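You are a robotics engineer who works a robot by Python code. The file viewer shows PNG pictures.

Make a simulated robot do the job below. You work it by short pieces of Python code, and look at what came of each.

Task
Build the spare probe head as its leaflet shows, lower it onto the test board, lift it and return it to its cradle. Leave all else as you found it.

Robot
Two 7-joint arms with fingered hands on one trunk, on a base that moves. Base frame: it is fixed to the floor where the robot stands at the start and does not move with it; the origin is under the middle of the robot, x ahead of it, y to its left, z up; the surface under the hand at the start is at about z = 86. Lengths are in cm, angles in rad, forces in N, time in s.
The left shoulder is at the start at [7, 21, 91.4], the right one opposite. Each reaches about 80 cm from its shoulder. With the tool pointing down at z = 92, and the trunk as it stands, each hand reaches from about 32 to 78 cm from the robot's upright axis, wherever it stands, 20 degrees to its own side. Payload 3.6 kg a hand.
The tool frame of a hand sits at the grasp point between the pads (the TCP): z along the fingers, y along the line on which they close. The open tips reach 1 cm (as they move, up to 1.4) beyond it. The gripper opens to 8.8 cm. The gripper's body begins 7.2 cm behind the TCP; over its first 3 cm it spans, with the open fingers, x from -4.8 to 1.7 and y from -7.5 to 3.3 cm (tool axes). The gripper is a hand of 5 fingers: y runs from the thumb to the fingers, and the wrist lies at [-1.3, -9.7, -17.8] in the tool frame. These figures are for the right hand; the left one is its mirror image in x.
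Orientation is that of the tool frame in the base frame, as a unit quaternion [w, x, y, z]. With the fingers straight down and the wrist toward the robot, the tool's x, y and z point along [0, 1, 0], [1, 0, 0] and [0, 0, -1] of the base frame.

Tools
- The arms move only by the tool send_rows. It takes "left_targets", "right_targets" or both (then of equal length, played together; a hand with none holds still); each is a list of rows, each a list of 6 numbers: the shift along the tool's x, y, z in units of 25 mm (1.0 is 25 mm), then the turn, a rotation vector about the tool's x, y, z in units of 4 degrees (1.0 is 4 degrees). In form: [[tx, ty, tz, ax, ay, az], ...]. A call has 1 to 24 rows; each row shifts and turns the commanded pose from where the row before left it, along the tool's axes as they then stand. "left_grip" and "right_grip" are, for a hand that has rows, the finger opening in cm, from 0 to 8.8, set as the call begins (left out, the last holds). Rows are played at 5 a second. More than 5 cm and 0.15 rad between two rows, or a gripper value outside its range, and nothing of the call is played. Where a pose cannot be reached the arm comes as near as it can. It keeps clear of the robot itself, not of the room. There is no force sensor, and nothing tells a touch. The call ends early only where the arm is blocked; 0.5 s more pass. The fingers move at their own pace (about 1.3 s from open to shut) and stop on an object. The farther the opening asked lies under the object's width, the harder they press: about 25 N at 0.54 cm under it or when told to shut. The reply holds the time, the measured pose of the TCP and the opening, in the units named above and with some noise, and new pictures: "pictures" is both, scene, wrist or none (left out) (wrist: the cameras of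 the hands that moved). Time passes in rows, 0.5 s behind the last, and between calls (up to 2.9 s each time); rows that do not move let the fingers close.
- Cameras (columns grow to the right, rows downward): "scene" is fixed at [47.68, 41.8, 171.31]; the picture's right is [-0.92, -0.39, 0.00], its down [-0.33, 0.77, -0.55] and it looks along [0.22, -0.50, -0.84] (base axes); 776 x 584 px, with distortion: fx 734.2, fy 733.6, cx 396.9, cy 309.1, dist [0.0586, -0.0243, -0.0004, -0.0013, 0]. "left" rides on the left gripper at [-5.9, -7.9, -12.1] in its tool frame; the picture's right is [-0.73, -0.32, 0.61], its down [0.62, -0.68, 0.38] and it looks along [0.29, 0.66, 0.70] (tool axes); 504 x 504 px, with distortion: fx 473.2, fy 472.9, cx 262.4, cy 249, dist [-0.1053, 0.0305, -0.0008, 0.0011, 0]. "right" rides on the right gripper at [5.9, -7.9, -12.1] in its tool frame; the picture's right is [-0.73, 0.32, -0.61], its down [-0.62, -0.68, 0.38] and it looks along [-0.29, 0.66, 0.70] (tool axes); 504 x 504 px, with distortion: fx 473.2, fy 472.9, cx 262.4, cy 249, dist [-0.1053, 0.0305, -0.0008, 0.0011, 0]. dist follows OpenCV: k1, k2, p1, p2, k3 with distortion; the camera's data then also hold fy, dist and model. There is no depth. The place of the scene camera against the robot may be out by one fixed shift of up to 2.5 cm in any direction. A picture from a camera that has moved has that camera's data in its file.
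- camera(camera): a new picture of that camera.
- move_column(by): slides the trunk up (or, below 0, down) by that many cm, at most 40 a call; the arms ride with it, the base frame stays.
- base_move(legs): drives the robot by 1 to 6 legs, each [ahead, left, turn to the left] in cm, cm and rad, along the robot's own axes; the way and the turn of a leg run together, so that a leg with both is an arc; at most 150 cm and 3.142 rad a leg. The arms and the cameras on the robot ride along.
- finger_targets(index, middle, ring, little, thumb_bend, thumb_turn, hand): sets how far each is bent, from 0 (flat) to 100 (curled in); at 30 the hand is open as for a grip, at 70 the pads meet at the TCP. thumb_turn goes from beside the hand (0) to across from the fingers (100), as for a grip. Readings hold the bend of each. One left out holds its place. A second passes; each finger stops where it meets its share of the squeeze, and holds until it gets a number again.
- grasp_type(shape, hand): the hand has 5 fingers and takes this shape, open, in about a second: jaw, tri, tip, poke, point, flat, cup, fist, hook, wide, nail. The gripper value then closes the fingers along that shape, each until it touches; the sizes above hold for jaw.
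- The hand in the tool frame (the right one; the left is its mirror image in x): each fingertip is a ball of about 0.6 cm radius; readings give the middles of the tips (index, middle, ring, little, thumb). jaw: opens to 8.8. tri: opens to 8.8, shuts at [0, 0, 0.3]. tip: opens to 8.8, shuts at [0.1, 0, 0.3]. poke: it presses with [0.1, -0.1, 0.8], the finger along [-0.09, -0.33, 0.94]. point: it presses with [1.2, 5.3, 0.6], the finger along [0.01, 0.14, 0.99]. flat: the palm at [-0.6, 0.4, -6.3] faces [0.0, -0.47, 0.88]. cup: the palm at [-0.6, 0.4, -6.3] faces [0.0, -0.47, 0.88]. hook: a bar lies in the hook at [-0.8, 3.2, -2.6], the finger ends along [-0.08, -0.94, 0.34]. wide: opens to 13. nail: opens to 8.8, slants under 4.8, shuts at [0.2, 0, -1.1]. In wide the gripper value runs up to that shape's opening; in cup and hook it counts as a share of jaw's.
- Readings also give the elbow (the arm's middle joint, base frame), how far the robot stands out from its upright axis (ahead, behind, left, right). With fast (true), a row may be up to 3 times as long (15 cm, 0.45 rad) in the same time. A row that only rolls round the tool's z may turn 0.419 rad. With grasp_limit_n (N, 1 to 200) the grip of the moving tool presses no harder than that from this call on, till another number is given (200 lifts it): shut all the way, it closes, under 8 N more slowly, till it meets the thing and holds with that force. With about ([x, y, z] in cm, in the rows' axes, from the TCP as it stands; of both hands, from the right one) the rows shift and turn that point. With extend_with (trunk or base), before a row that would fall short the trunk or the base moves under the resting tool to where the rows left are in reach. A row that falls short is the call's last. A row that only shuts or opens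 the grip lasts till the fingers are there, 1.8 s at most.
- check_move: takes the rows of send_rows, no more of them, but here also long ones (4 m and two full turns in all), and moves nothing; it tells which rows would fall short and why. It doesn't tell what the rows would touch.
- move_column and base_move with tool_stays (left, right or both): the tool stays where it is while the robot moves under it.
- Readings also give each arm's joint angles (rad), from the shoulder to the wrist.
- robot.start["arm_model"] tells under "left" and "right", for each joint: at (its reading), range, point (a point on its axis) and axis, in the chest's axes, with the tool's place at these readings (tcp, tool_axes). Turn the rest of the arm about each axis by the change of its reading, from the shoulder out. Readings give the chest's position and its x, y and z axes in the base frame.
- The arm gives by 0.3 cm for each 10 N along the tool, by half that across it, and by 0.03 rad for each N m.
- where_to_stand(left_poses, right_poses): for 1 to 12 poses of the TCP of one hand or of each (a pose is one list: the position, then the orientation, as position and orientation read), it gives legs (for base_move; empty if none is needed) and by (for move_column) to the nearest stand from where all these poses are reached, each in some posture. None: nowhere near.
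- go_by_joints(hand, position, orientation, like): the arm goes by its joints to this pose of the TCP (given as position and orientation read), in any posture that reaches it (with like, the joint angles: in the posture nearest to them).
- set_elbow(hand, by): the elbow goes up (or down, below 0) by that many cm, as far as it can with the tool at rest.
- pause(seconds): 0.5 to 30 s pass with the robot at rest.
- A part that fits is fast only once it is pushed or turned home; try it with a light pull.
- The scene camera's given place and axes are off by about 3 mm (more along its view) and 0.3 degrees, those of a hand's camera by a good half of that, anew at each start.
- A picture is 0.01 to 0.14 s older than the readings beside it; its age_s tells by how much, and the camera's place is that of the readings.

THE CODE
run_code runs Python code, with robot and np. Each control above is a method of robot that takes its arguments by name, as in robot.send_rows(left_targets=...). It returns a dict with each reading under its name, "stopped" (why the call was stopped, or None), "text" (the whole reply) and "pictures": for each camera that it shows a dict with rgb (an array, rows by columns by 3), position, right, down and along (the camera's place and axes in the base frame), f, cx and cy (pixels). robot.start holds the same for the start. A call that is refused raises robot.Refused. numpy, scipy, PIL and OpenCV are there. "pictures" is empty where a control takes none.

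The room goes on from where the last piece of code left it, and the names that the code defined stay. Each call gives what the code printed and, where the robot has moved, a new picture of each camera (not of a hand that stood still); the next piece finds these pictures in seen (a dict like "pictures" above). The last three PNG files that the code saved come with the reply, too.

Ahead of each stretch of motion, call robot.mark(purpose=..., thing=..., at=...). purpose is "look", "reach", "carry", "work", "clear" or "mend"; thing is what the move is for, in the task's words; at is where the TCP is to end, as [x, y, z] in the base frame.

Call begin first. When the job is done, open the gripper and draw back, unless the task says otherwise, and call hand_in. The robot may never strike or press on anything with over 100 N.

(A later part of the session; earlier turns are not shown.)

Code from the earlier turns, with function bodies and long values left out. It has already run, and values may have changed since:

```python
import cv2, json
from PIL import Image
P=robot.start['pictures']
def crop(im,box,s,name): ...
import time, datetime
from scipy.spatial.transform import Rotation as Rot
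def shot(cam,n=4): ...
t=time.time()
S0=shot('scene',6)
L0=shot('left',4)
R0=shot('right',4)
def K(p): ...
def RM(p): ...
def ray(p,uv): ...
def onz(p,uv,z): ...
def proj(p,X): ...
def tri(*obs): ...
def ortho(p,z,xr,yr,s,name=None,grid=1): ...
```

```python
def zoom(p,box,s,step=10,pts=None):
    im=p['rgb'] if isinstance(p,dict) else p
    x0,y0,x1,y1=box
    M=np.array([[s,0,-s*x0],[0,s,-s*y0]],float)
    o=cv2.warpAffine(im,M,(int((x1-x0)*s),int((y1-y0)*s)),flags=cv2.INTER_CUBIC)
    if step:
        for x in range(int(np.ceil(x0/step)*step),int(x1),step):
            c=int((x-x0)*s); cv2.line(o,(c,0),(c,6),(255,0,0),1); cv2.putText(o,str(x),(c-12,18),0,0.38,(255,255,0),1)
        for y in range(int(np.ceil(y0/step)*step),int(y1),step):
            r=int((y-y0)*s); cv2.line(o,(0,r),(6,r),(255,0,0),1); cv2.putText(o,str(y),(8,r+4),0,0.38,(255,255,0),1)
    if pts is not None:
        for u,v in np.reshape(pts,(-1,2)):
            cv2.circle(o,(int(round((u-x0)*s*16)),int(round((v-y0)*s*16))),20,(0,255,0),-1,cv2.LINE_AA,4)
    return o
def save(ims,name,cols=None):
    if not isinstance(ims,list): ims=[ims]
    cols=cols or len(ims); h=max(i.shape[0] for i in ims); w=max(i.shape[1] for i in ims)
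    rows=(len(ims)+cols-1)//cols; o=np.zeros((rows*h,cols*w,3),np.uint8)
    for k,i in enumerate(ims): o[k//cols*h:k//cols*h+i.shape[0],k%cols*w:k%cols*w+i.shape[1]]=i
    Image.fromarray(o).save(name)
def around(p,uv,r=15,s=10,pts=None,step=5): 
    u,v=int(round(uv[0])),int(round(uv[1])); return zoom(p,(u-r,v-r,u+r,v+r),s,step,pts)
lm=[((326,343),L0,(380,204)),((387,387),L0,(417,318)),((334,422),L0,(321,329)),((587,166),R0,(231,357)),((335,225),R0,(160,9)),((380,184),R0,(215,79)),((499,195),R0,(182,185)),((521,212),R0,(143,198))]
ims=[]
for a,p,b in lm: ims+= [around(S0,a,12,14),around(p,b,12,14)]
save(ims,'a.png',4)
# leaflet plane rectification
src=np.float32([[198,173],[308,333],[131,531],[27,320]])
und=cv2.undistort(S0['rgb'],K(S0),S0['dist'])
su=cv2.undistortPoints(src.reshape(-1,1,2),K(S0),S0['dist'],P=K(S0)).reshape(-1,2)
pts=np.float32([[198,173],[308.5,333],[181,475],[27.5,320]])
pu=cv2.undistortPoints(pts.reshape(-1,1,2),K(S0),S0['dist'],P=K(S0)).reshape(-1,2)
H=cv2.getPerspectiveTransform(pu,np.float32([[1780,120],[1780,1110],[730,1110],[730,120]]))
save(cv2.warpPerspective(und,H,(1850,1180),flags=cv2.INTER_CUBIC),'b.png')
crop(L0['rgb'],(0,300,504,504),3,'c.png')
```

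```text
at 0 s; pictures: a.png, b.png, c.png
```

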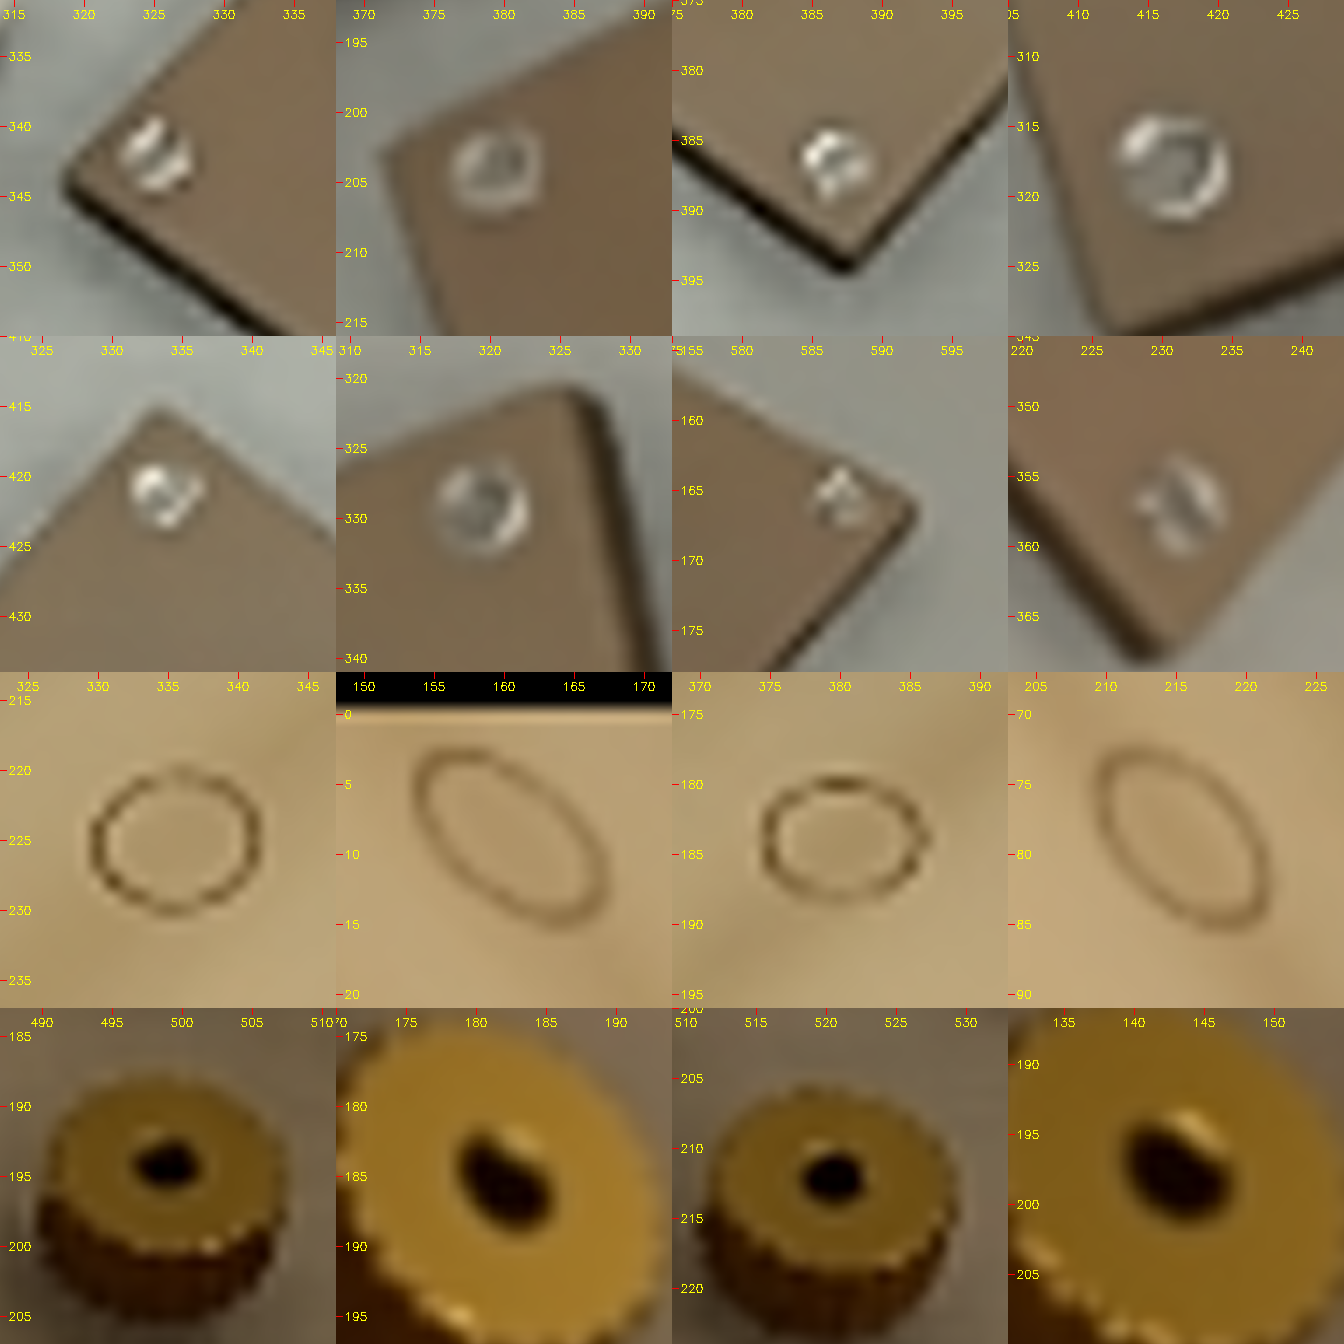

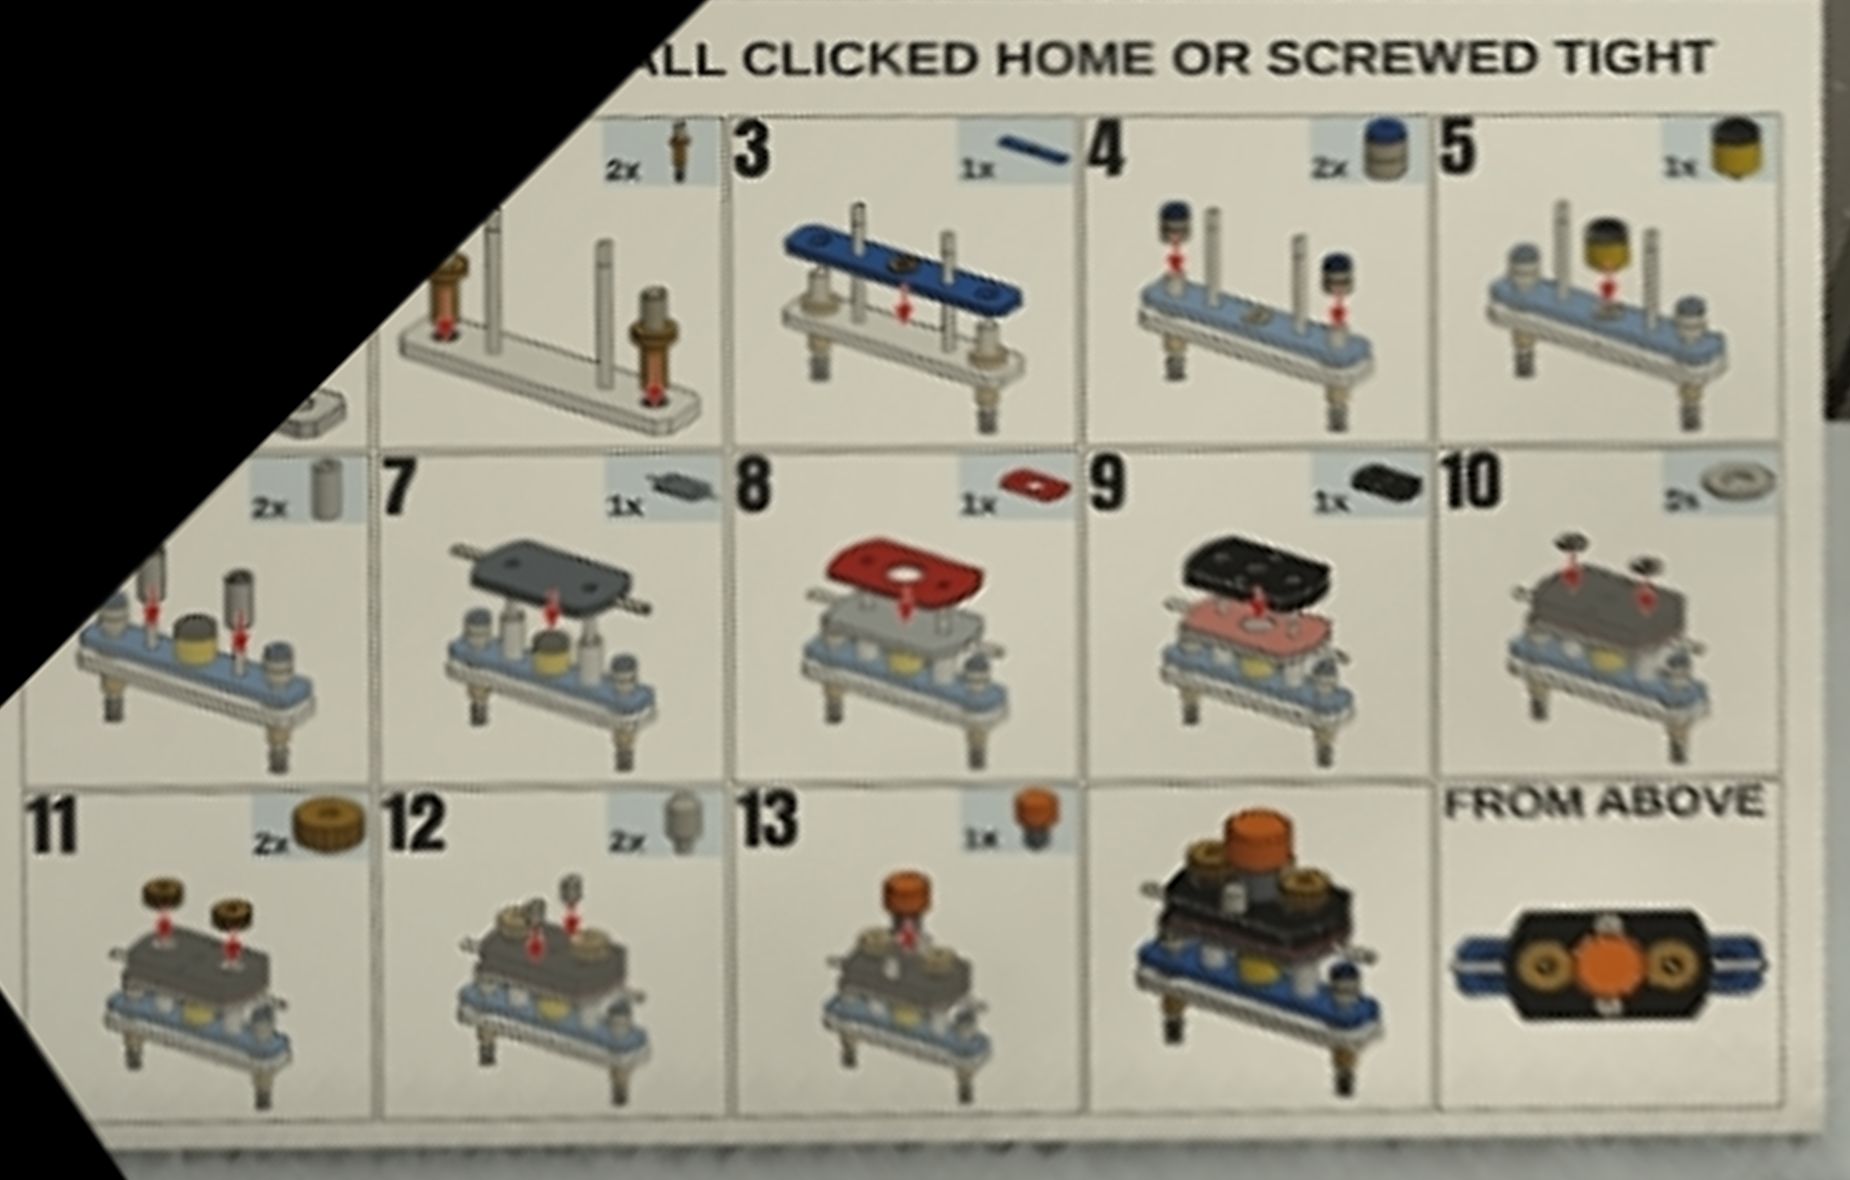

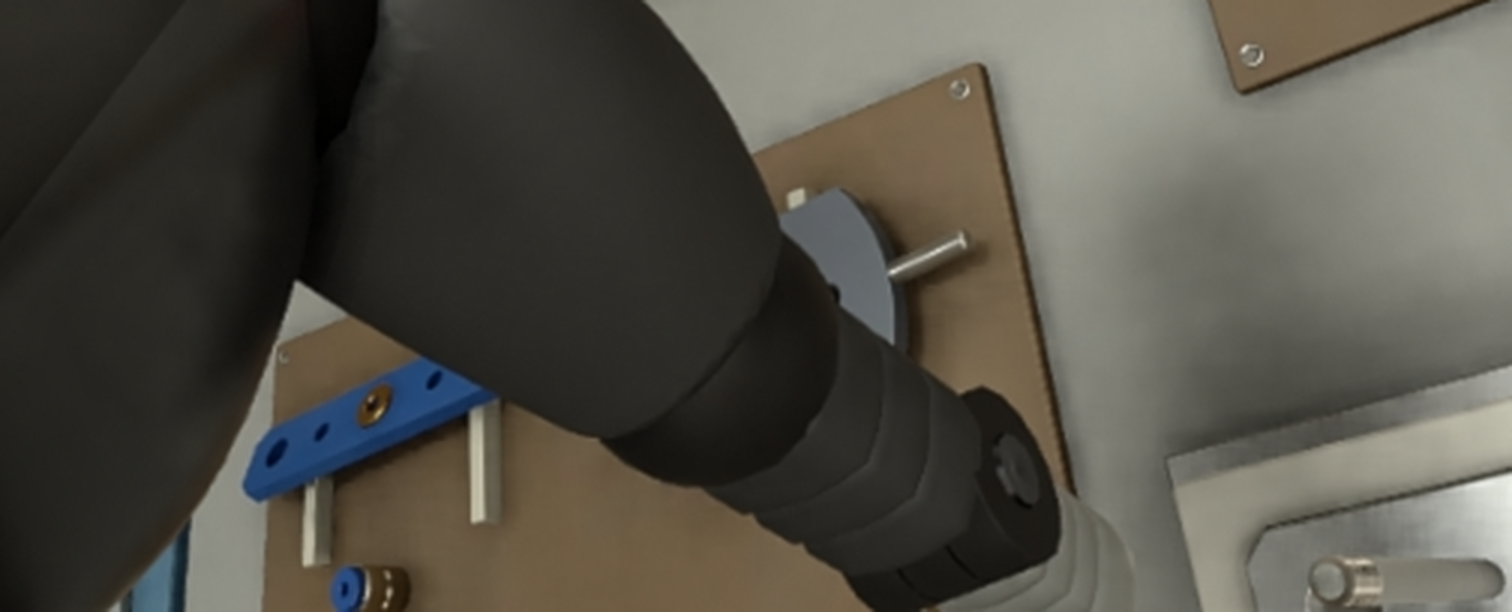

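```python
from scipy.optimize import least_squares
LM=[((325.1,342.1),L0,(379.5,203.9)),((386.7,386.6),L0,(416.8,317.7)),((333.9,421.3),L0,(319.7,329.3)),((587,165.6),R0,(231.3,357.1)),((335.5,225.0),R0,(160.4,8.7)),((380.3,184.0),R0,(215.5,78.9)),((499,194),R0,(182.5,185.2)),((520.6,212),R0,(143.3,197.3))]
def shifted(p,d,rv=(0,0,0)):
    q=dict(p); q['position']=np.array(p['position'])+d; Rr=Rot.from_rotvec(rv).as_matrix()
    for k in('right','down','along'): q[k]=Rr@p[k]
    return q
def res(x):
    S=shifted(S0,x[:3]); out=[]; zs=[]
    for a,p,b in LM:
        X,e=tri((S,a),(p,b)); out+=list(proj(S,X)-a)+list(proj(p,X)-b); zs.append(X[2])
    return np.r_[out,x[:3]/3, (np.array(zs[:4])-np.mean(zs[:4]))*3]
sol=least_squares(res,np.zeros(3)); print(sol.x,np.round(sol.fun,1))
S=shifted(S0,sol.x)
for a,p,b in LM: print(np.round(tri((S,a),(p,b))[0],2),np.round(tri((S0,a),(p,b))[0],2))
AM=robot.start['arm_model']
def fk(h,q,full=False):
    m=AM[h]; Rr=np.eye(3); t=np.zeros(3); pts=[];ax=[]
    for i in range(7):
        a=np.array(m['axis'][i]);a/=np.linalg.norm(a); p=np.array(m['point'][i])
        pts.append(Rr@p+t); ax.append(Rr@a)
        Ri=Rot.from_rotvec(a*(q[i]-m['at'][i])).as_matrix()
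        t=t+Rr@(p-Ri@p); Rr=Rr@Ri
    P=Rr@np.array(m['tcp'])+t; T=Rr@np.array(m['tool_axes']).T
    return (P,T,np.array(pts),np.array(ax)) if full else (P,T)
print(fk('left',robot.start['left_joint angles'],True))
print(robot.start['text'])
import inspect
print([a for a in dir(robot) if not a.startswith('_')])
```

```text
[-1.8917874  -0.98192692 -0.31064584] [ 0.   0.  -0.  -0.   0.   0.  -0.  -0.1  0.1  0.  -0.  -0.1  0.  -0.
 -0.1  0.   0.1  0.3  0.3 -0.1  0.1  0.1  0.1 -0.  -0.  -0.1 -0.3  0.1
 -0.  -0.1 -0.3  0.1 -0.6 -0.3 -0.1  0.  -0.1 -0.   0. ]
[74.23 -1.24 86.65] [76.71 -1.32 84.13]
[64.04  1.59 86.63] [65.84  1.72 84.32]
[68.14  8.61 86.65] [69.96  9.12 84.81]
[ 50.76 -46.22  86.67] [ 52.58 -47.71  84.15]
[ 81.56 -19.64  87.02] [ 83.82 -19.39  85.84]
[ 78.81 -29.71  87.  ] [ 81.16 -29.84  85.61]
[ 61.19 -33.83  88.28] [ 63.19 -34.25  86.58]
[ 57.13 -31.74  88.28] [ 58.97 -32.06  86.59]
(array([56.33366579,  2.97979174, 15.37699573]), array([[ 7.72136239e-04,  1.00000020e+00,  2.72824090e-03],
       [ 9.99998539e-01, -7.70408991e-04, -2.01675913e-03],
       [-2.01407103e-03,  2.73005710e-03, -9.99999295e-01]]), array([[6.81000000e+00, 1.43400000e+01, 1.00000000e-02],
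       [6.81000040e+00, 2.11400000e+01, 4.45279358e-11],
       [1.26078050e+01, 2.27159909e+01, 6.98047382e+00],
       [2.72029673e+01, 2.36998086e+01, 2.29740456e+01],
       [3.41413248e+01, 1.86611192e+01, 2.76279155e+01],
       [4.65979388e+01, 4.28193563e+00, 3.31277288e+01],
       [4.99171833e+01, 4.26557951e+00, 2.87471753e+01]]), array([[ 0.00000000e+00, -9.99999280e-01,  1.19999914e-03],
       [-7.69573322e-01,  7.99830978e-04,  6.38557955e-01],
       [-6.29243911e-01, -1.71145682e-01, -7.58130105e-01],
       [ 6.82635522e-01,  3.44720257e-01, -6.44342059e-01],
       [-6.28848697e-01,  7.26281671e-01, -2.77604484e-01],
       [-5.86984009e-01, -6.77610840e-01, -4.43050023e-01],
       [-6.04030329e-01,  2.05639891e-03,  7.96958677e-01]]))
time: 0.0
left_position: [56.78, 2.7, 106.5]
left_orientation: [-0.001, 0.707, 0.708, 0.0]
left_gripper_width: 8.76
left_shape: jaw
left_bend: [30.0, 30.0, 30.0, 30.0, 30.0, 97.0]
left_fingertips: [[-0.51, 4.89, 0.18], [0.9, 5.06, 0.32], [2.28, 4.97, -0.06], [3.57, 4.8, -1.61], [-0.01, -5.0, 0.13]]
left_joint angles: [2.447, 0.171, -1.929, 1.068, 1.927, -1.41, 0.827]
left_elbow: [27.42, 23.57, 114.31]
right_position: [38.78, -36.24, 108.79]
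right_orientation: [-0.001, 0.708, 0.707, 0.0]
right_gripper_width: 8.77
right_shape: jaw
right_bend: [30.0, 30.0, 30.0, 30.0, 30.0, 97.0]
right_fingertips: [[0.58, 4.9, 0.25], [-0.9, 5.05, 0.3], [-2.21, 4.97, -0.05], [-3.62, 4.81, -1.56], [-0.02, -5.04, 0.09]]
right_joint angles: [0.25, 2.265, 0.368, 1.66, 2.196, -1.412, 0.307]
right_elbow: [4.57, -43.84, 112.12]
trunk travel left (down, up): [-45.0, 49.0]
robot x, y, heading: [0.05, 0.3, -0.001]
stands out: [63.2, 26.7, 31.1, 51.5]
chest position: [0.22, -0.14, 91.39]
chest axes: [[1.0, 0.0, -0.002], [0.0, 1.0, 0.0012], [0.002, -0.0012, 1.0]]
['Refused', 'start']
at 0 s; pictures: none, as the robot has not moved
```

```python
SH=sol.x.copy(); S=shifted(S0,SH)
save([zoom(S0,(430,330,550,450),9),zoom(L0,(380,400,504,504),9)],'a.png')
def Rdown(yaw=0,tilt=(0,0,0)):
    # yaw deg about base z (ccw from above); tilt: rotvec in tool axes, deg
    return Rot.from_euler('z',yaw,degrees=True).as_matrix()@np.array([[0,1,0],[1,0,0],[0,0,-1.]])@Rot.from_rotvec(np.radians(tilt)).as_matrix()
def rodr(a,th):
    Kx=np.array([[0,-a[2],a[1]],[a[2],0,-a[0]],[-a[1],a[0],0]]); return np.eye(3)+np.sin(th)*Kx+(1-np.cos(th))*Kx@Kx
AX={h:np.array(AM[h]['axis'])/np.linalg.norm(AM[h]['axis'],axis=1)[:,None] for h in AM}
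PT={h:np.array(AM[h]['point']) for h in AM}
def fk(h,q,full=False):
    m=AM[h]; Rr=np.eye(3); t=np.zeros(3); pts=[];ax=[]
    for i in range(7):
        a=AX[h][i]; p=PT[h][i]; pts.append(Rr@p+t); ax.append(Rr@a)
        Ri=rodr(a,q[i]-m['at'][i]); t=t+Rr@(p-Ri@p); Rr=Rr@Ri
    P=Rr@np.array(m['tcp'])+t; T=Rr@np.array(m['tool_axes']).T
    return (P,T,np.array(pts),np.array(ax)) if full else (P,T)
def ik(h,P,T,q0,cz,it=60,c0=(0.3,-0.2)):
    rg=np.array(AM[h]['range']); lo=rg[:,0]+0.01; hi=rg[:,1]-0.01; q=np.clip(np.array(q0,float),lo,hi); Pc=np.array(P)-[c0[0],c0[1],cz]
    for k in range(it):
        p,t,pts,ax=fk(h,q,True)
        e=np.r_[(Pc-p)/20,Rot.from_matrix(T@t.T).as_rotvec()]
        if np.linalg.norm(e)<1e-3: return q,True
        J=np.r_[np.cross(ax,p-pts).T/20,ax.T]
        w=np.ones(7)
        for _ in range(3):
            Jw=J*w; dq=w*(Jw.T@np.linalg.solve(Jw@Jw.T+1e-4*np.eye(6),e))
            bad=((q<=lo+1e-6)&(dq<0))|((q>=hi-1e-6)&(dq>0))
            if not bad.any(): break
            w[bad]=0
        dq*=min(1,0.3/max(np.abs(dq).max(),1e-9)); q=np.clip(q+dq,lo,hi)
    return q,False
def yawrange(h,P,cz,q0,y0):
    q,ok=ik(h,P,Rdown(y0),q0,cz,200)
    if not ok: return None
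    out=[]
    for s in(-1,1):
        qq=q.copy(); y=y0
        while abs(y-y0)<300:
            qq,ok=ik(h,P,Rdown(y+5*s),qq,cz,30)
            if not ok: break
            y+=5*s
        out.append(y)
    return out,np.round(q,2)
for cz in (91.4,101,111,121,131):
    print(cz,'L',yawrange('left',[51,1,93],cz,robot.start['left_joint angles'],-14),'\n     R',yawrange('right',[51,1,98],cz,robot.start['right_joint angles'],0))
```

```text
91.4 L ([-109, 56], array([ 2.41,  0.39, -1.99,  1.74,  1.76, -1.07,  1.07])) 
     R None
101 L ([-124, 71], array([ 2.32,  0.36, -2.13,  1.89,  1.52, -0.9 ,  1.31])) 
     R None
111 L ([-139, 81], array([ 2.17,  0.29, -2.27,  1.95,  1.2 , -0.79,  1.61])) 
     R None
121 L ([-149, 86], array([ 1.94,  0.22, -2.36,  1.89,  0.87, -0.79,  1.85])) 
     R None
131 L ([-149, 86], array([ 1.68,  0.17, -2.41,  1.72,  0.62, -0.78,  1.97])) 
     R None
at 0 s; pictures: none, as the robot has not moved
```

View /workdir/runs/start0/a.png

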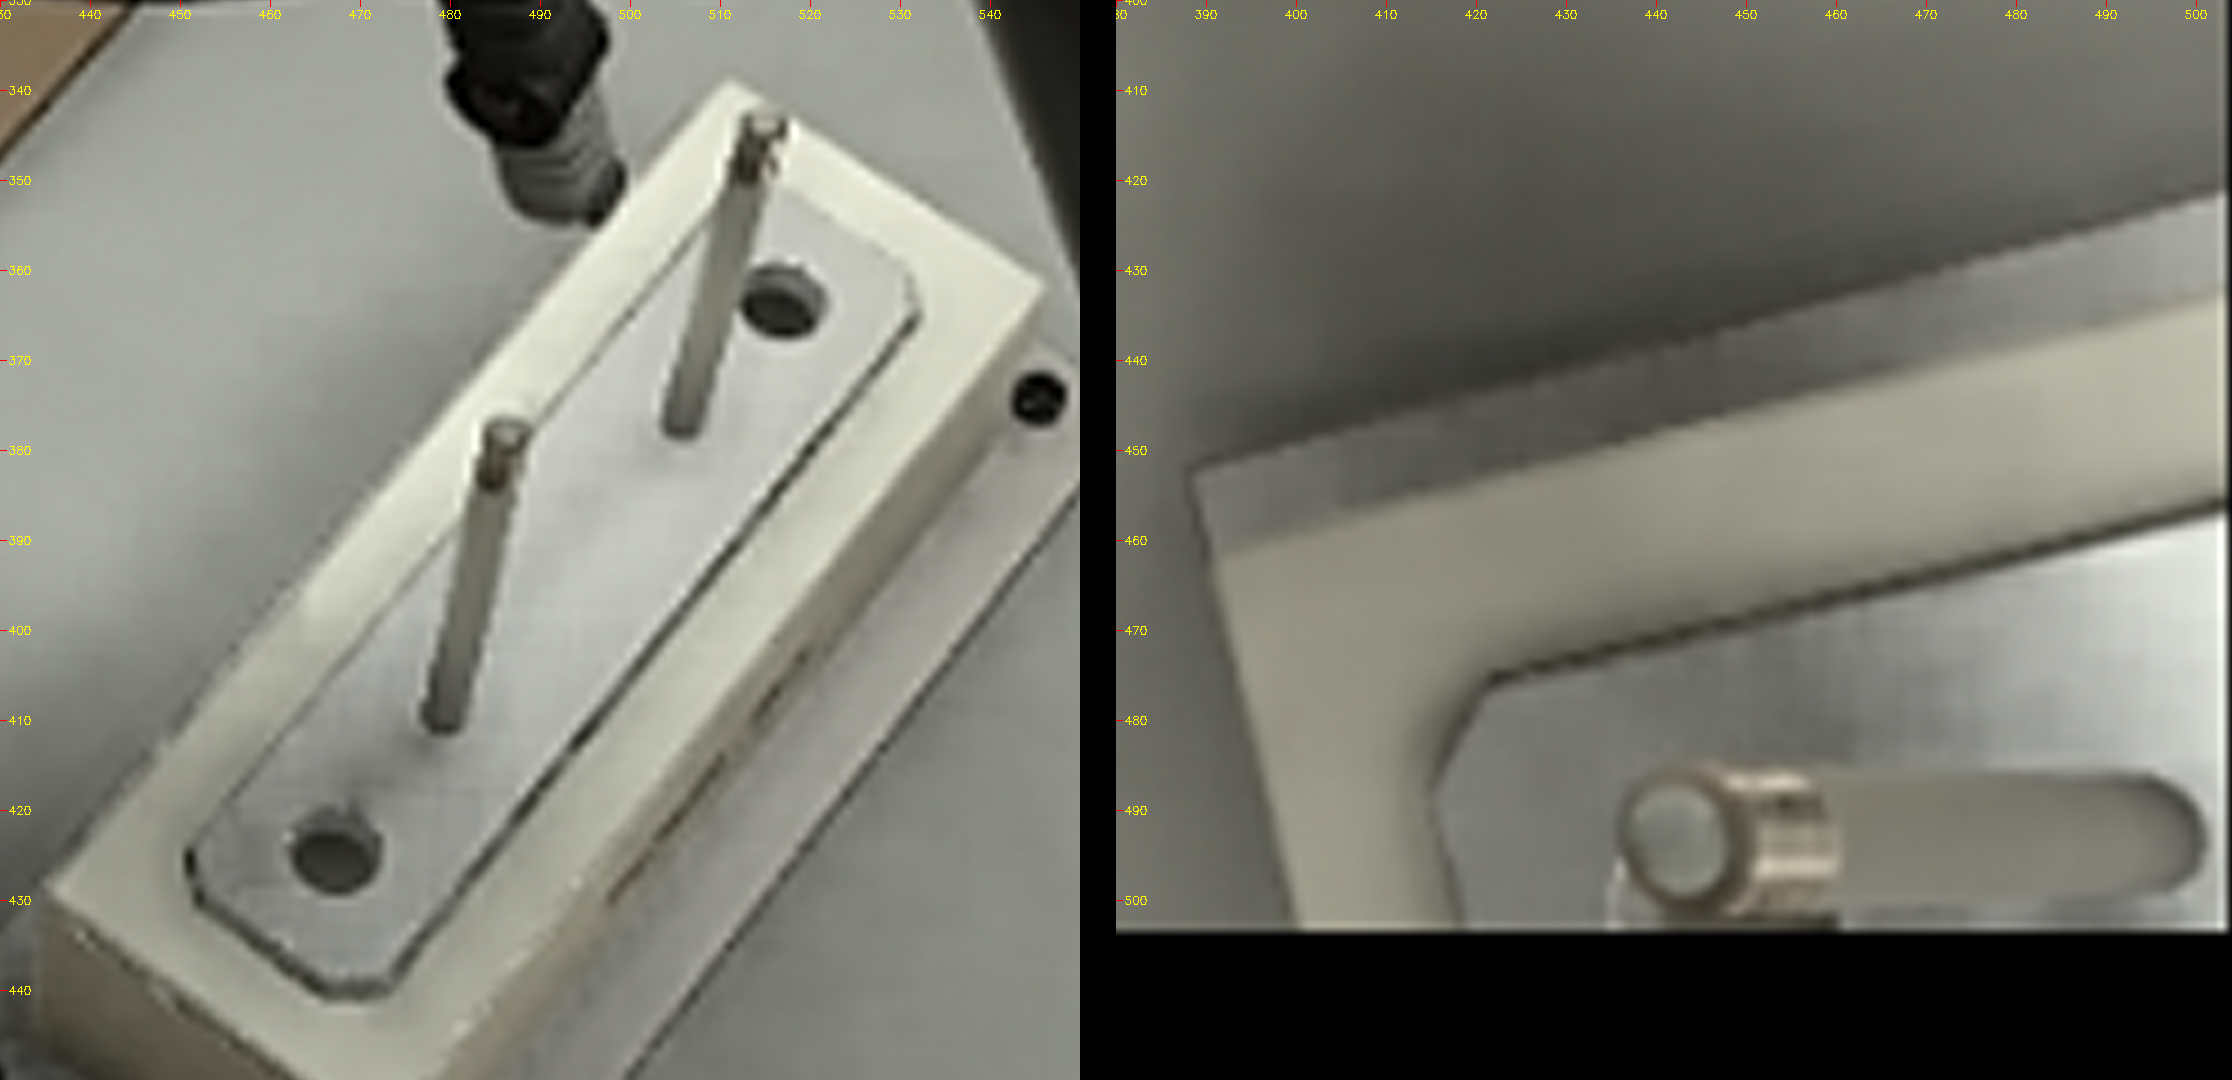

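```python
import os; print(os.getcwd(), os.listdir('.'))
def path_ik(h,q,P0,y0,P1,y1,cz0,cz1,n=15):
    for s in np.linspace(0,1,n):
        q,ok=ik(h,np.array(P0)*(1-s)+np.array(P1)*s,Rdown(y0*(1-s)+y1*s),q,cz0*(1-s)+cz1*s,40)
    return q,ok
for cz in (91.4,101,111,121,131):
    q,ok=path_ik('right',robot.start['right_joint angles'],[38.8,-36.2,108.8],0,[51,1,98],20,91.4,cz)
    print(cz,ok,np.round(q,2),yawrange('right',[51,1,98],cz,q,20))
    q,ok=path_ik('right',robot.start['right_joint angles'],[38.8,-36.2,108.8],0,[80,-24,98],-14,91.4,cz)
    print('   board',ok,np.round(q,2))
    q,ok=path_ik('left',robot.start['left_joint angles'],[56.8,2.7,106.5],0,[72,30,88],-14,91.4,cz)
    print('   bar',ok,np.round(q,2))
save([zoom(S0,(410,330,560,500),7),zoom(L0,(380,400,504,504),7)],'b.png')
```

```text
/workdir/runs/start0 ['start_scene.png', 'now.json', '.link', '.new', 'a.png', '.mark', 'c.png', '.shown', 'start_right.png', 'printed.txt', 'start_left.png', 'pics', 'b.png']
91.4 False [-1.14  2.56  1.79  1.83  1.49 -1.4   0.98] None
   board False [-1.14  2.56  1.39  1.    1.39 -0.99  0.73]
   bar True [ 1.91  0.48 -1.9   0.58  1.99 -1.1  -0.19]
101 False [-1.14  2.56  1.51  1.93  1.39 -1.16  1.09] None
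   board False [-1.14  2.56  1.13  1.07  1.48 -0.82  0.83]
   bar True [ 1.8   0.59 -1.95  0.8   1.94 -0.89 -0.1 ]
111 False [-1.14  2.56  1.23  2.03  1.2  -0.93  1.28] None
   board False [-1.14  2.56  0.87  1.18  1.47 -0.62  1.01]
   bar True [ 1.62  0.58 -1.96  0.79  1.93 -0.71 -0.12]
121 False [-1.14  2.56  0.94  2.08  0.91 -0.69  1.52] None
   board False [-1.14  2.56  0.65  1.27  1.43 -0.39  1.17]
   bar True [ 1.38  0.47 -1.87  0.54  2.02 -0.6  -0.32]
131 False [-1.14  2.56  0.7   2.14  0.4  -0.57  1.96] None
   board False [-1.14  2.56  0.51  1.45  0.8  -0.38  1.87]
   bar False [ 1.09  0.44 -1.59  0.48  1.91 -0.51 -0.44]
at 0 s; pictures: none, as the robot has not moved
```

```python
X,e=tri((S,(486.2,378.6)),(L0,(442.3,493.2))); print('rod top',X,e)
X2,e=tri((S,(479.2,409.7)),(L0,(494.5,493.2))); print('rod base',X2,e)
print('corner',tri((S,(435.5,428.5)),(L0,(391.2,461.7))))
zb=X2[2]
for n,uv in dict(hL=(467.2,424.6),rL=(479.2,409.7),rR=(505.8,376.9),hR=(517.1,363.5)).items(): print(n,onz(S,uv,zb))
print('rodtopR',onz(S,(515,344),X[2]))
for n,uv,z in [('probe stand',(432,566),86.6),('cap',(393.6,501),86.6),('gray hole',(340.6,465),88),('gray hole',(312,504),88),('bar',(248,546),88)]: print(n,onz(S,uv,z))
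print('leaflet corners',tri((S,(314.5,333)),(L0,(379.5,183))),tri((S,(236.3,329.5)),(L0,(233,156))))
rng=np.random.default_rng(0)
rg=np.array(AM['right']['range']); sols=[]
for i in range(40):
    q,ok=ik('right',[51,1,98],Rdown(20),rng.uniform(rg[:,0],rg[:,1]),111,100)
    if ok: print(np.round(q,2),np.round(fk('right',q,True)[2][3]))
```

```text
rod top [51.62983731  2.45120192 99.63839807] [array([ 0., -0.]), array([-0.,  0.])]
rod base [51.62609343  2.45759808 91.76797041] [array([0.3, 0.1]), array([-0.4, -0.7])]
corner (array([55.51820248,  6.60182333, 91.46083221]), [array([0.3, 0.2]), array([-0.3, -0.7])])
hL [52.30497236  4.80572682 91.76797041]
rL [51.6607707   2.45484688 91.76797041]
rR [50.16819634 -2.93997586 91.76797041]
hR [49.48719114 -5.25183572 91.76797041]
rodtopR [50.11471965 -2.96910262 99.63839807]
probe stand [50.47545171 19.96388528 86.6       ]
cap [57.30771025 14.92672894 86.6       ]
gray hole [64.5971874  13.85034591 88.        ]
gray hole [65.57884948 19.34244952 88.        ]
bar [69.94735144 26.29946817 88.        ]
leaflet corners (array([76.41483506, -2.28265192, 86.09122448]), [array([-0.1, -0.3]), array([0. , 0.6])]) (array([82.15152091,  5.46875797, 94.7852588 ]), [array([0.1, 0.2]), array([-0. , -0.3])])
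[ 1.6   0.45 -1.46  1.89 -2.08  1.39 -2.02] [ 36. -32.   1.]
[ 1.59  0.45 -1.45  1.9  -2.08  1.4  -2.02] [ 36. -32.   1.]
[ 2.53 -0.01 -2.56  1.89 -1.48  0.34 -1.75] [ 26. -19.  24.]
[ 2.29  0.25 -2.25  1.89  1.43 -0.72  1.38] [ 31. -26.  19.]
[ 1.6   0.45 -1.45  1.9   1.06 -1.39  1.12] [ 36. -32.   1.]
[ 2.53 -0.   -2.55  1.89  1.66 -0.35  1.4 ] [ 26. -19.  24.]
[ 2.5   0.04 -2.51  1.89  1.62 -0.4   1.41] [ 27. -20.  23.]
[ 2.3   0.24 -2.27  1.89  1.44 -0.7   1.38] [ 31. -26.  19.]
at 0 s; pictures: none, as the robot has not moved
```

```python
from scipy.spatial.transform import Slerp
np.set_printoptions(precision=3,suppress=True,linewidth=150)
def q2R(q): return Rot.from_quat([q[1],q[2],q[3],q[0]]).as_matrix()
def R2q(Rm): q=Rot.from_matrix(Rm).as_quat(); return [float(q[3]),float(q[0]),float(q[1]),float(q[2])]
LAST=dict(robot.start)
def meas(h): return np.array(LAST[h+'_position'],float),q2R(LAST[h+'_orientation'])
CMD={h:meas(h) for h in('left','right')}
def upd(r):
    global LAST
    LAST={**LAST,**{k:v for k,v in r.items() if k!='pictures'}}
    if r.get('stopped'): print('STOPPED:',r['stopped'])
    return r
def yawof(Rm): return np.degrees(np.arctan2(Rm[1,1],Rm[0,1]))
def st(h,tips=False):
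    p,Rm=meas(h); c,Rc=CMD[h]
    print(h,'t',LAST['time'],'p',p,'yaw %.1f'%yawof(Rm),'err',p-c,'rot',np.degrees(Rot.from_matrix(Rm@Rc.T).as_rotvec()).round(2),'w',LAST[h+'_gripper_width'],'q',LAST[h+'_joint angles'],'cz',LAST['chest position'][2])
    if tips: print('  tips',LAST[h+'_fingertips'],'bend',LAST[h+'_bend'])
def torows(start,poses):
    p,Rm=start; rows=[]
    for P,T in poses:
        rows.append([float(v) for v in np.r_[Rm.T@(P-p)/2.5,np.degrees(Rot.from_matrix(Rm.T@T).as_rotvec())/4]]); p,Rm=P,T
    return rows
def plan(start,wps,v=4.0,w=0.13,blend=2.0,vend=None,acc=1.5,n=None):
    # polyline with rounded corners, smooth speed; v cm/row, w rad/row
    P=[np.array(start[0],float)];T=[start[1]]
    for x in wps:
        if isinstance(x,tuple): P.append(np.array(x[0],float)); T.append(x[1])
        else: P.append(np.array(x,float)); T.append(T[-1])
    P=np.array(P); RR=Rot.from_matrix(np.array(T))
    L=np.array([max(np.linalg.norm(P[i+1]-P[i]),(RR[i].inv()*RR[i+1]).magnitude()*v/w,1e-6) for i in range(len(P)-1)])
    s=np.r_[0,np.cumsum(L)]; sl=Slerp(s,RR); tot=s[-1]
    def pos(u):
        for i in range(1,len(P)-1):
            b=min(blend,L[i-1]/2,L[i]/2)
            if b>0 and abs(u-s[i])<b:
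                a=P[i]+(P[i-1]-P[i])*b/L[i-1]; c=P[i]+(P[i+1]-P[i])*b/L[i]; t=(u-s[i]+b)/(2*b)
                return (1-t)**2*a+2*t*(1-t)*P[i]+t*t*c
        return np.array([np.interp(u,s,P[:,k]) for k in range(3)])
    u=np.linspace(0,tot,400); vv=np.minimum(v,np.minimum(np.sqrt(2*acc*u)+0.15*min(v,1),np.sqrt(2*acc*(tot-u)*(0.5 if vend is None else vend))+0.1*min(v,1)))
    tt=np.r_[0,np.cumsum(np.diff(u)/((vv[1:]+vv[:-1])/2))]
    N=n or max(1,int(np.ceil(tt[-1])))
    us=np.interp(np.arange(1,N+1)/N*tt[-1],tt,u)
    return [(pos(x),sl(min(x,tot)).as_matrix()) for x in us]
LOG=[]
def play(h,poses,grip=None,lim=None,pics=None,**kw):
    r=None
    for i in range(0,len(poses),24):
        ch=poses[i:i+24]; a={h+'_targets':torows(CMD[h],ch)}
        if grip is not None and i==0: a[h+'_grip']=float(grip)
        if lim is not None and i==0: a['grasp_limit_n']=lim
        if pics and i+24>=len(poses): a['pictures']=pics
        r=upd(robot.send_rows(**a,**kw)); CMD[h]=ch[-1]; LOG.append((h,CMD[h],dict(LAST)))
        if r.get('stopped'): print(r['text']); break
    return r
def go(h,*wps,grip=None,lim=None,pics=None,**kw): return play(h,plan(CMD[h],wps,**kw),grip,lim,pics)
def chk(h,*wps,**kw):
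    ps=plan(CMD[h],wps,**kw)
    if len(ps)>24: ps=plan(CMD[h],wps,**{**kw,'n':24})
    r=robot.check_move(**{h+'_targets':torows(CMD[h],ps)}); print(r['text'])
def grip(h,w,lim=None): return play(h,[CMD[h]],w,lim)
def mark(pu,th,at): robot.mark(purpose=pu,thing=th,at=[float(round(x,1)) for x in at])
YAW=-15.5
mark('reach','first probe',[48,23,118])
r=upd(robot.move_column(by=16)); print(r['text'])
for h in CMD: CMD[h]=(CMD[h][0]+[0,0,16],CMD[h][1]); st(h)
go('left',([48,24,118],Rdown(YAW))); st('left')
L1=shot('left',3); save(zoom(L1,(0,0,504,504),2.8,50),'a.png')
```

```text
time: 2.5
left_position: [56.89, 2.71, 122.47]
left_orientation: [-0.002, 0.707, 0.708, 0.0]
left_gripper_width: 8.76
left_shape: jaw
left_bend: [30.0, 30.0, 30.0, 30.0, 30.0, 97.0]
left_fingertips: [[-0.51, 4.89, 0.18], [0.9, 5.06, 0.32], [2.28, 4.97, -0.06], [3.57, 4.8, -1.61], [-0.01, -5.0, 0.13]]
left_joint angles: [2.447, 0.169, -1.932, 1.068, 1.929, -1.41, 0.827]
left_elbow: [27.44, 23.54, 130.24]
right_position: [38.99, -36.31, 124.58]
right_orientation: [-0.001, 0.708, 0.707, 0.0]
right_gripper_width: 8.77
right_shape: jaw
right_bend: [30.0, 30.0, 30.0, 30.0, 30.0, 97.0]
right_fingertips: [[0.58, 4.9, 0.25], [-0.9, 5.05, 0.3], [-2.21, 4.97, -0.05], [-3.62, 4.81, -1.56], [-0.02, -5.04, 0.09]]
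right_joint angles: [0.251, 2.267, 0.365, 1.663, 2.197, -1.41, 0.309]
right_elbow: [4.67, -44.19, 128.17]
trunk travel left (down, up): [-61.0, 33.0]
robot x, y, heading: [0.05, 0.3, -0.001]
stands out: [63.2, 26.7, 31.0, 51.5]
chest position: [0.29, -0.15, 107.54]
chest axes: [[1.0, 0.0, -0.0021], [0.0, 1.0, 0.0013], [0.0021, -0.0013, 1.0]]
left t 2.5 p [ 56.89   2.71 122.47] yaw 0.1 err [ 0.11  0.01 -0.03] rot [0.08 0.08 0.  ] w 8.76 q [2.447, 0.169, -1.932, 1.068, 1.929, -1.41, 0.827] cz 107.54
right t 2.5 p [ 38.99 -36.31 124.58] yaw -0.1 err [ 0.21 -0.07 -0.21] rot [0. 0. 0.] w 8.77 q [0.251, 2.267, 0.365, 1.663, 2.197, -1.41, 0.309] cz 107.54
left t 5.6 p [ 47.88  24.01 118.16] yaw -15.3 err [-0.12  0.01  0.16] rot [-0.14  0.18  0.23] w 8.76 q [2.69, 0.941, -2.091, 1.737, 1.96, -1.314, 0.461] cz 107.46
at 6 s; pictures: scene, right, left, a.png
```

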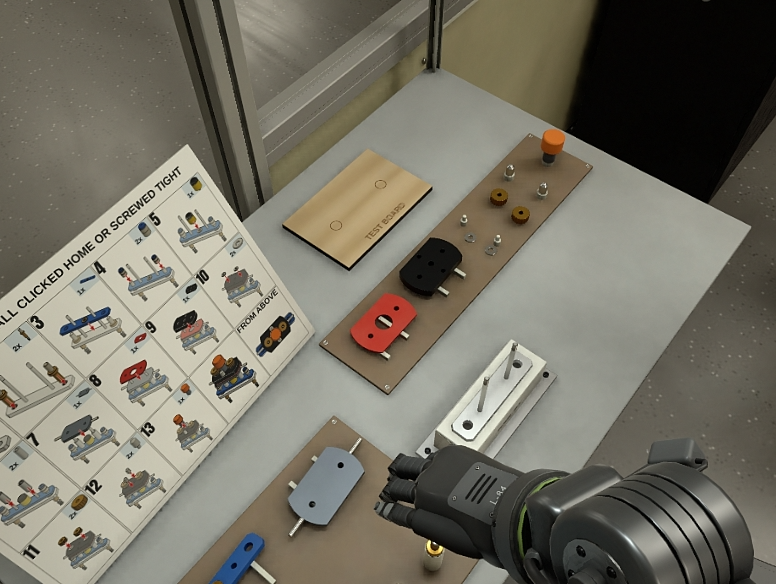

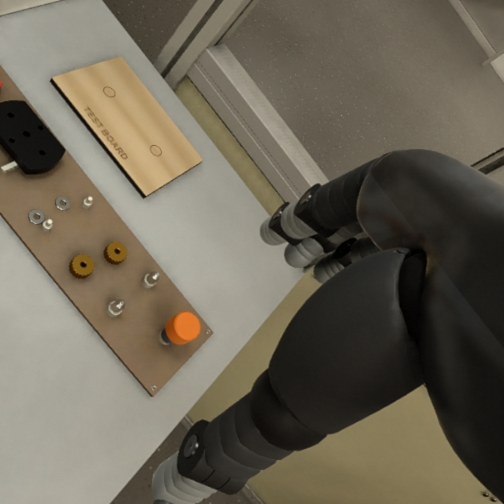

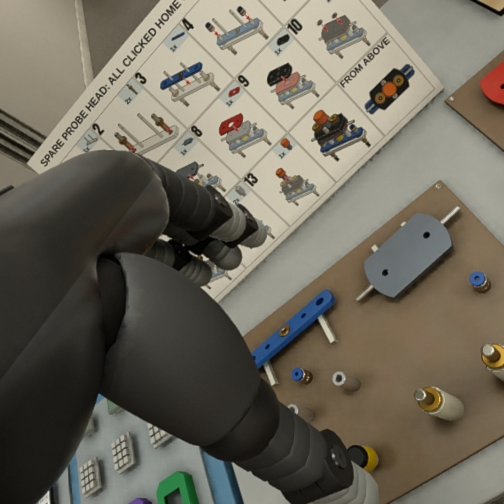

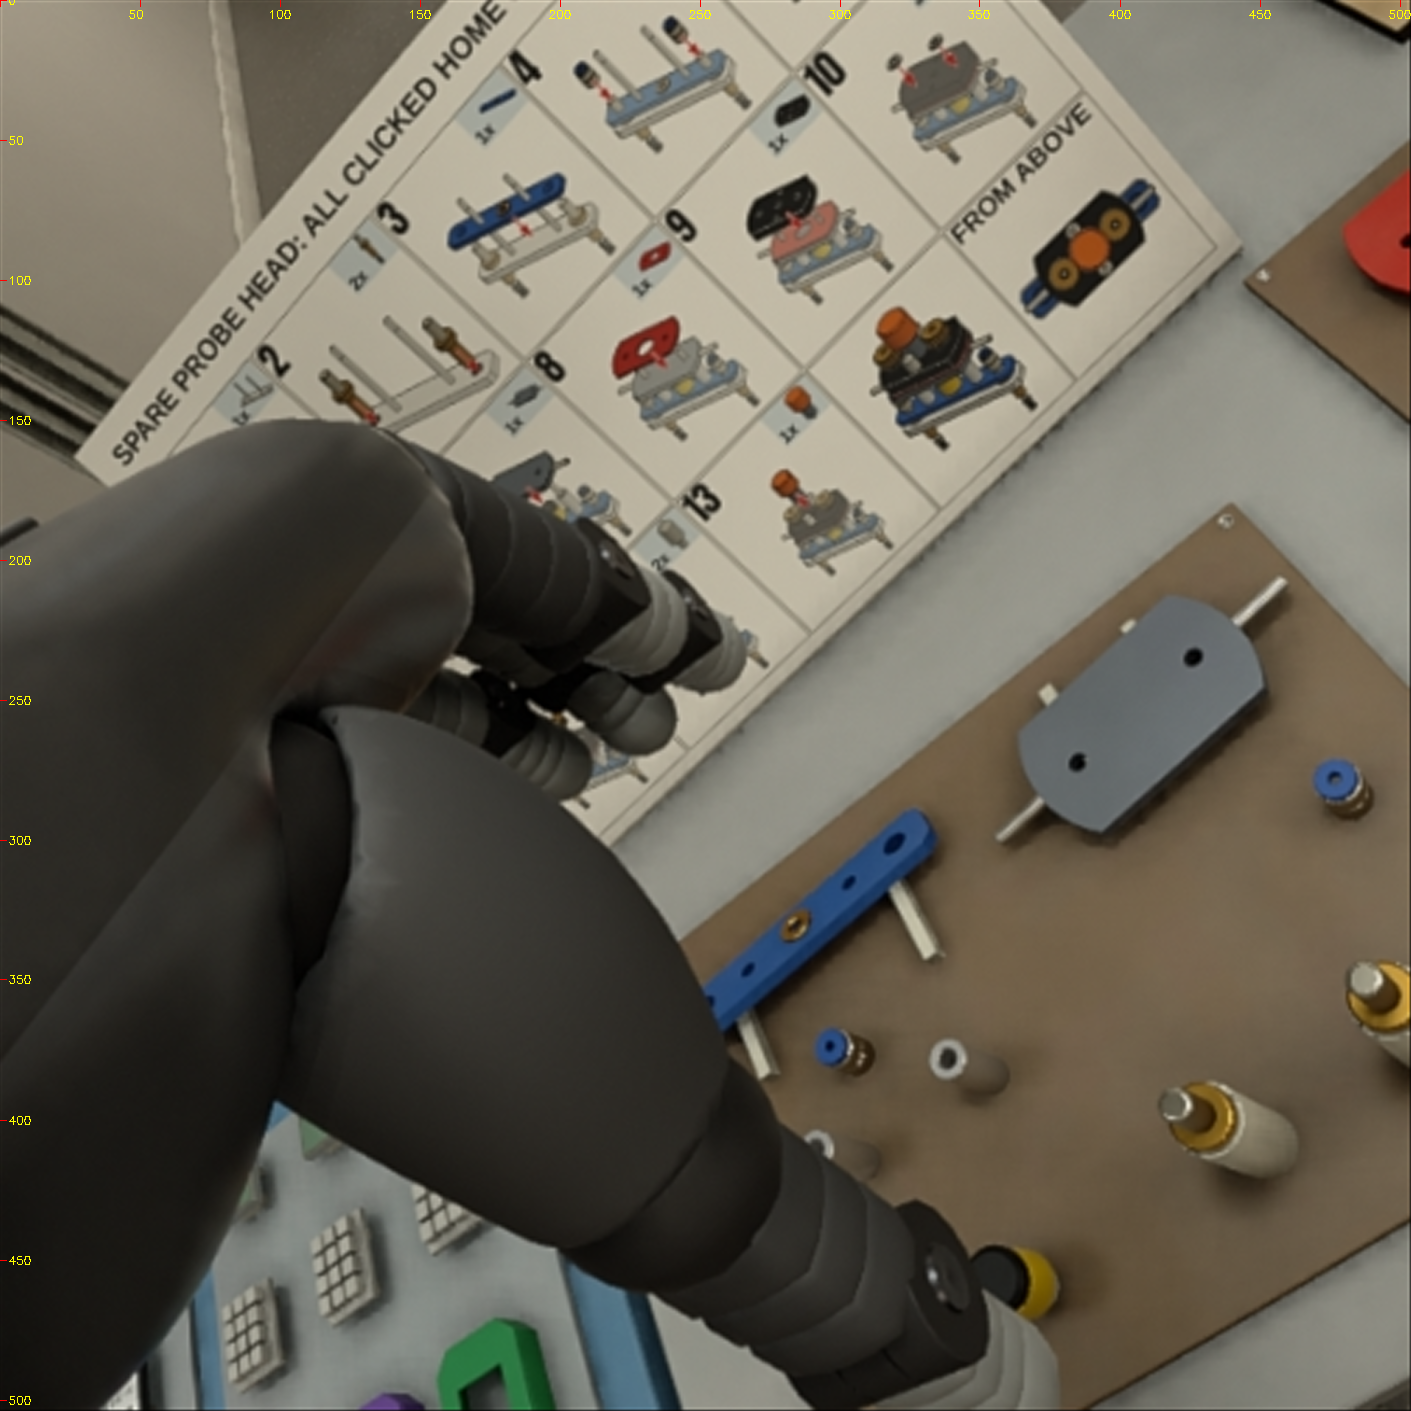

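```python
S1=shifted(shot('scene',5),SH); R1=shot('right',3)
CAMT={'left':dict(pos=np.array([-5.9,-7.9,-12.1])),'right':dict(pos=np.array([5.9,-7.9,-12.1]))}
for h,p,(P,T) in (('left',L0,(np.array(robot.start['left_position']),q2R(robot.start['left_orientation']))),('right',R0,(np.array(robot.start['right_position']),q2R(robot.start['right_orientation']))),('left',L1,meas('left')),('right',R1,meas('right'))):
    print(h,T.T@(p['position']-P),(RM(p)@T).round(4).tolist())
    CAMT[h]=dict(pos=T.T@(p['position']-P),R=RM(p)@T)
def vcam(h,P,T):
    p={k:v for k,v in (L0 if h=='left' else R0).items() if k!='rgb'}
    p['position']=P+T@CAMT[h]['pos']; M=CAMT[h]['R']@T.T; p['right'],p['down'],p['along']=M; return p
C0=np.array([50.9,-0.24,91.77]); U=np.array([-np.sin(np.radians(YAW)),np.cos(np.radians(YAW)),0]); V=np.array([U[1],-U[0],0])
box=np.array([C0+a*U+[0,0,z] for a in(-7,7) for z in(0,10)])
for yaw,pit,P in [(90,35,[58.5,-18,100]),(85,35,[57,-18,100]),(80,35,[55.5,-19,100]),(95,35,[60,-17.5,100]),(80,40,[55.5,-19,99])]:
    T=Rdown(yaw,(-pit,0,0)); c=vcam('right',np.array(P,float),T)
    print(yaw,pit,'z axis',T[:,2],'cam',c['position'],proj(c,box).round().tolist())
    for q0 in([2.29,0.25,-2.25,1.89,1.43,-0.72,1.38],[2.29,0.9,-1.5,1.5,0.8,-1,1.38]):
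        q,ok=ik('right',P,T,q0,107.5,200); print('   ',ok,q.round(2),fk('right',q,True)[2][3].round())
```

```text
left [ -5.842  -7.865 -12.087] [[-0.7257, -0.3239, 0.6069], [0.6249, -0.6793, 0.3847], [0.2877, 0.6585, 0.6954]]
right [  5.946  -7.825 -12.081] [[-0.7262, 0.323, -0.6069], [-0.6237, -0.6809, 0.3838], [-0.2893, 0.6572, 0.696]]
left [ -5.867  -7.974 -12.052] [[-0.7264, -0.3216, 0.6074], [0.624, -0.679, 0.3867], [0.288, 0.6599, 0.6939]]
right [  5.856  -7.855 -11.971] [[-0.7252, 0.3245, -0.6073], [-0.6246, -0.6812, 0.3819], [-0.2897, 0.6563, 0.6967]]
90 35 z axis [ 0.     0.574 -0.819] cam [ 52.644 -31.301 105.3  ] [[2.0, 230.0], [117.0, 84.0], [112.0, 210.0], [192.0, 116.0]]
    True [ 1.52  0.78 -1.43  1.04  2.72 -1.35 -1.41] [ 31. -40.  -1.]
    True [ 1.4   0.75 -1.17  1.04  2.53 -1.4  -1.32] [ 31. -40.  -3.]
85 35 z axis [ 0.05   0.571 -0.819] cam [ 50.007 -30.74  105.3  ] [[5.0, 242.0], [124.0, 92.0], [104.0, 206.0], [185.0, 111.0]]
    True [ 2.07  0.76 -2.42  1.26  0.31  1.16  1.35] [ 29. -41.   9.]
    True [ 1.38  0.88 -1.21  1.26  2.55 -1.23 -1.26] [ 28. -43.  -3.]
80 35 z axis [ 0.1    0.565 -0.819] cam [ 47.423 -31.082 105.3  ] [[15.0, 244.0], [132.0, 98.0], [99.0, 198.0], [178.0, 104.0]]
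    True [ 2.12  0.88 -2.41  1.42  0.23  1.01  1.39] [ 26. -43.   9.]
    True [ 1.4   1.   -1.27  1.42  2.59 -1.09 -1.23] [ 26. -45.  -2.]
95 35 z axis [-0.05   0.571 -0.819] cam [ 55.326 -31.26  105.3  ] [[-3.0, 222.0], [110.0, 76.0], [118.0, 214.0], [198.0, 122.0]]
    False [ 1.62  0.7  -1.61  0.92  2.85 -1.4  -1.52] [ 32. -38.   1.]
    False [ 1.62  0.7  -1.61  0.92  2.85 -1.4  -1.52] [ 32. -38.   1.]
80 40 z axis [ 0.112  0.633 -0.766] cam [ 47.352 -31.487 103.121] [[11.0, 247.0], [134.0, 97.0], [88.0, 210.0], [169.0, 115.0]]
    True [ 2.07  0.89 -2.42  1.41  0.34  1.04  1.28] [ 26. -44.   8.]
    True [ 1.25  1.   -1.13  1.41  2.61 -1.09 -1.28] [ 25. -45.  -5.]
at 6 s; pictures: none, as the robot has not moved
```

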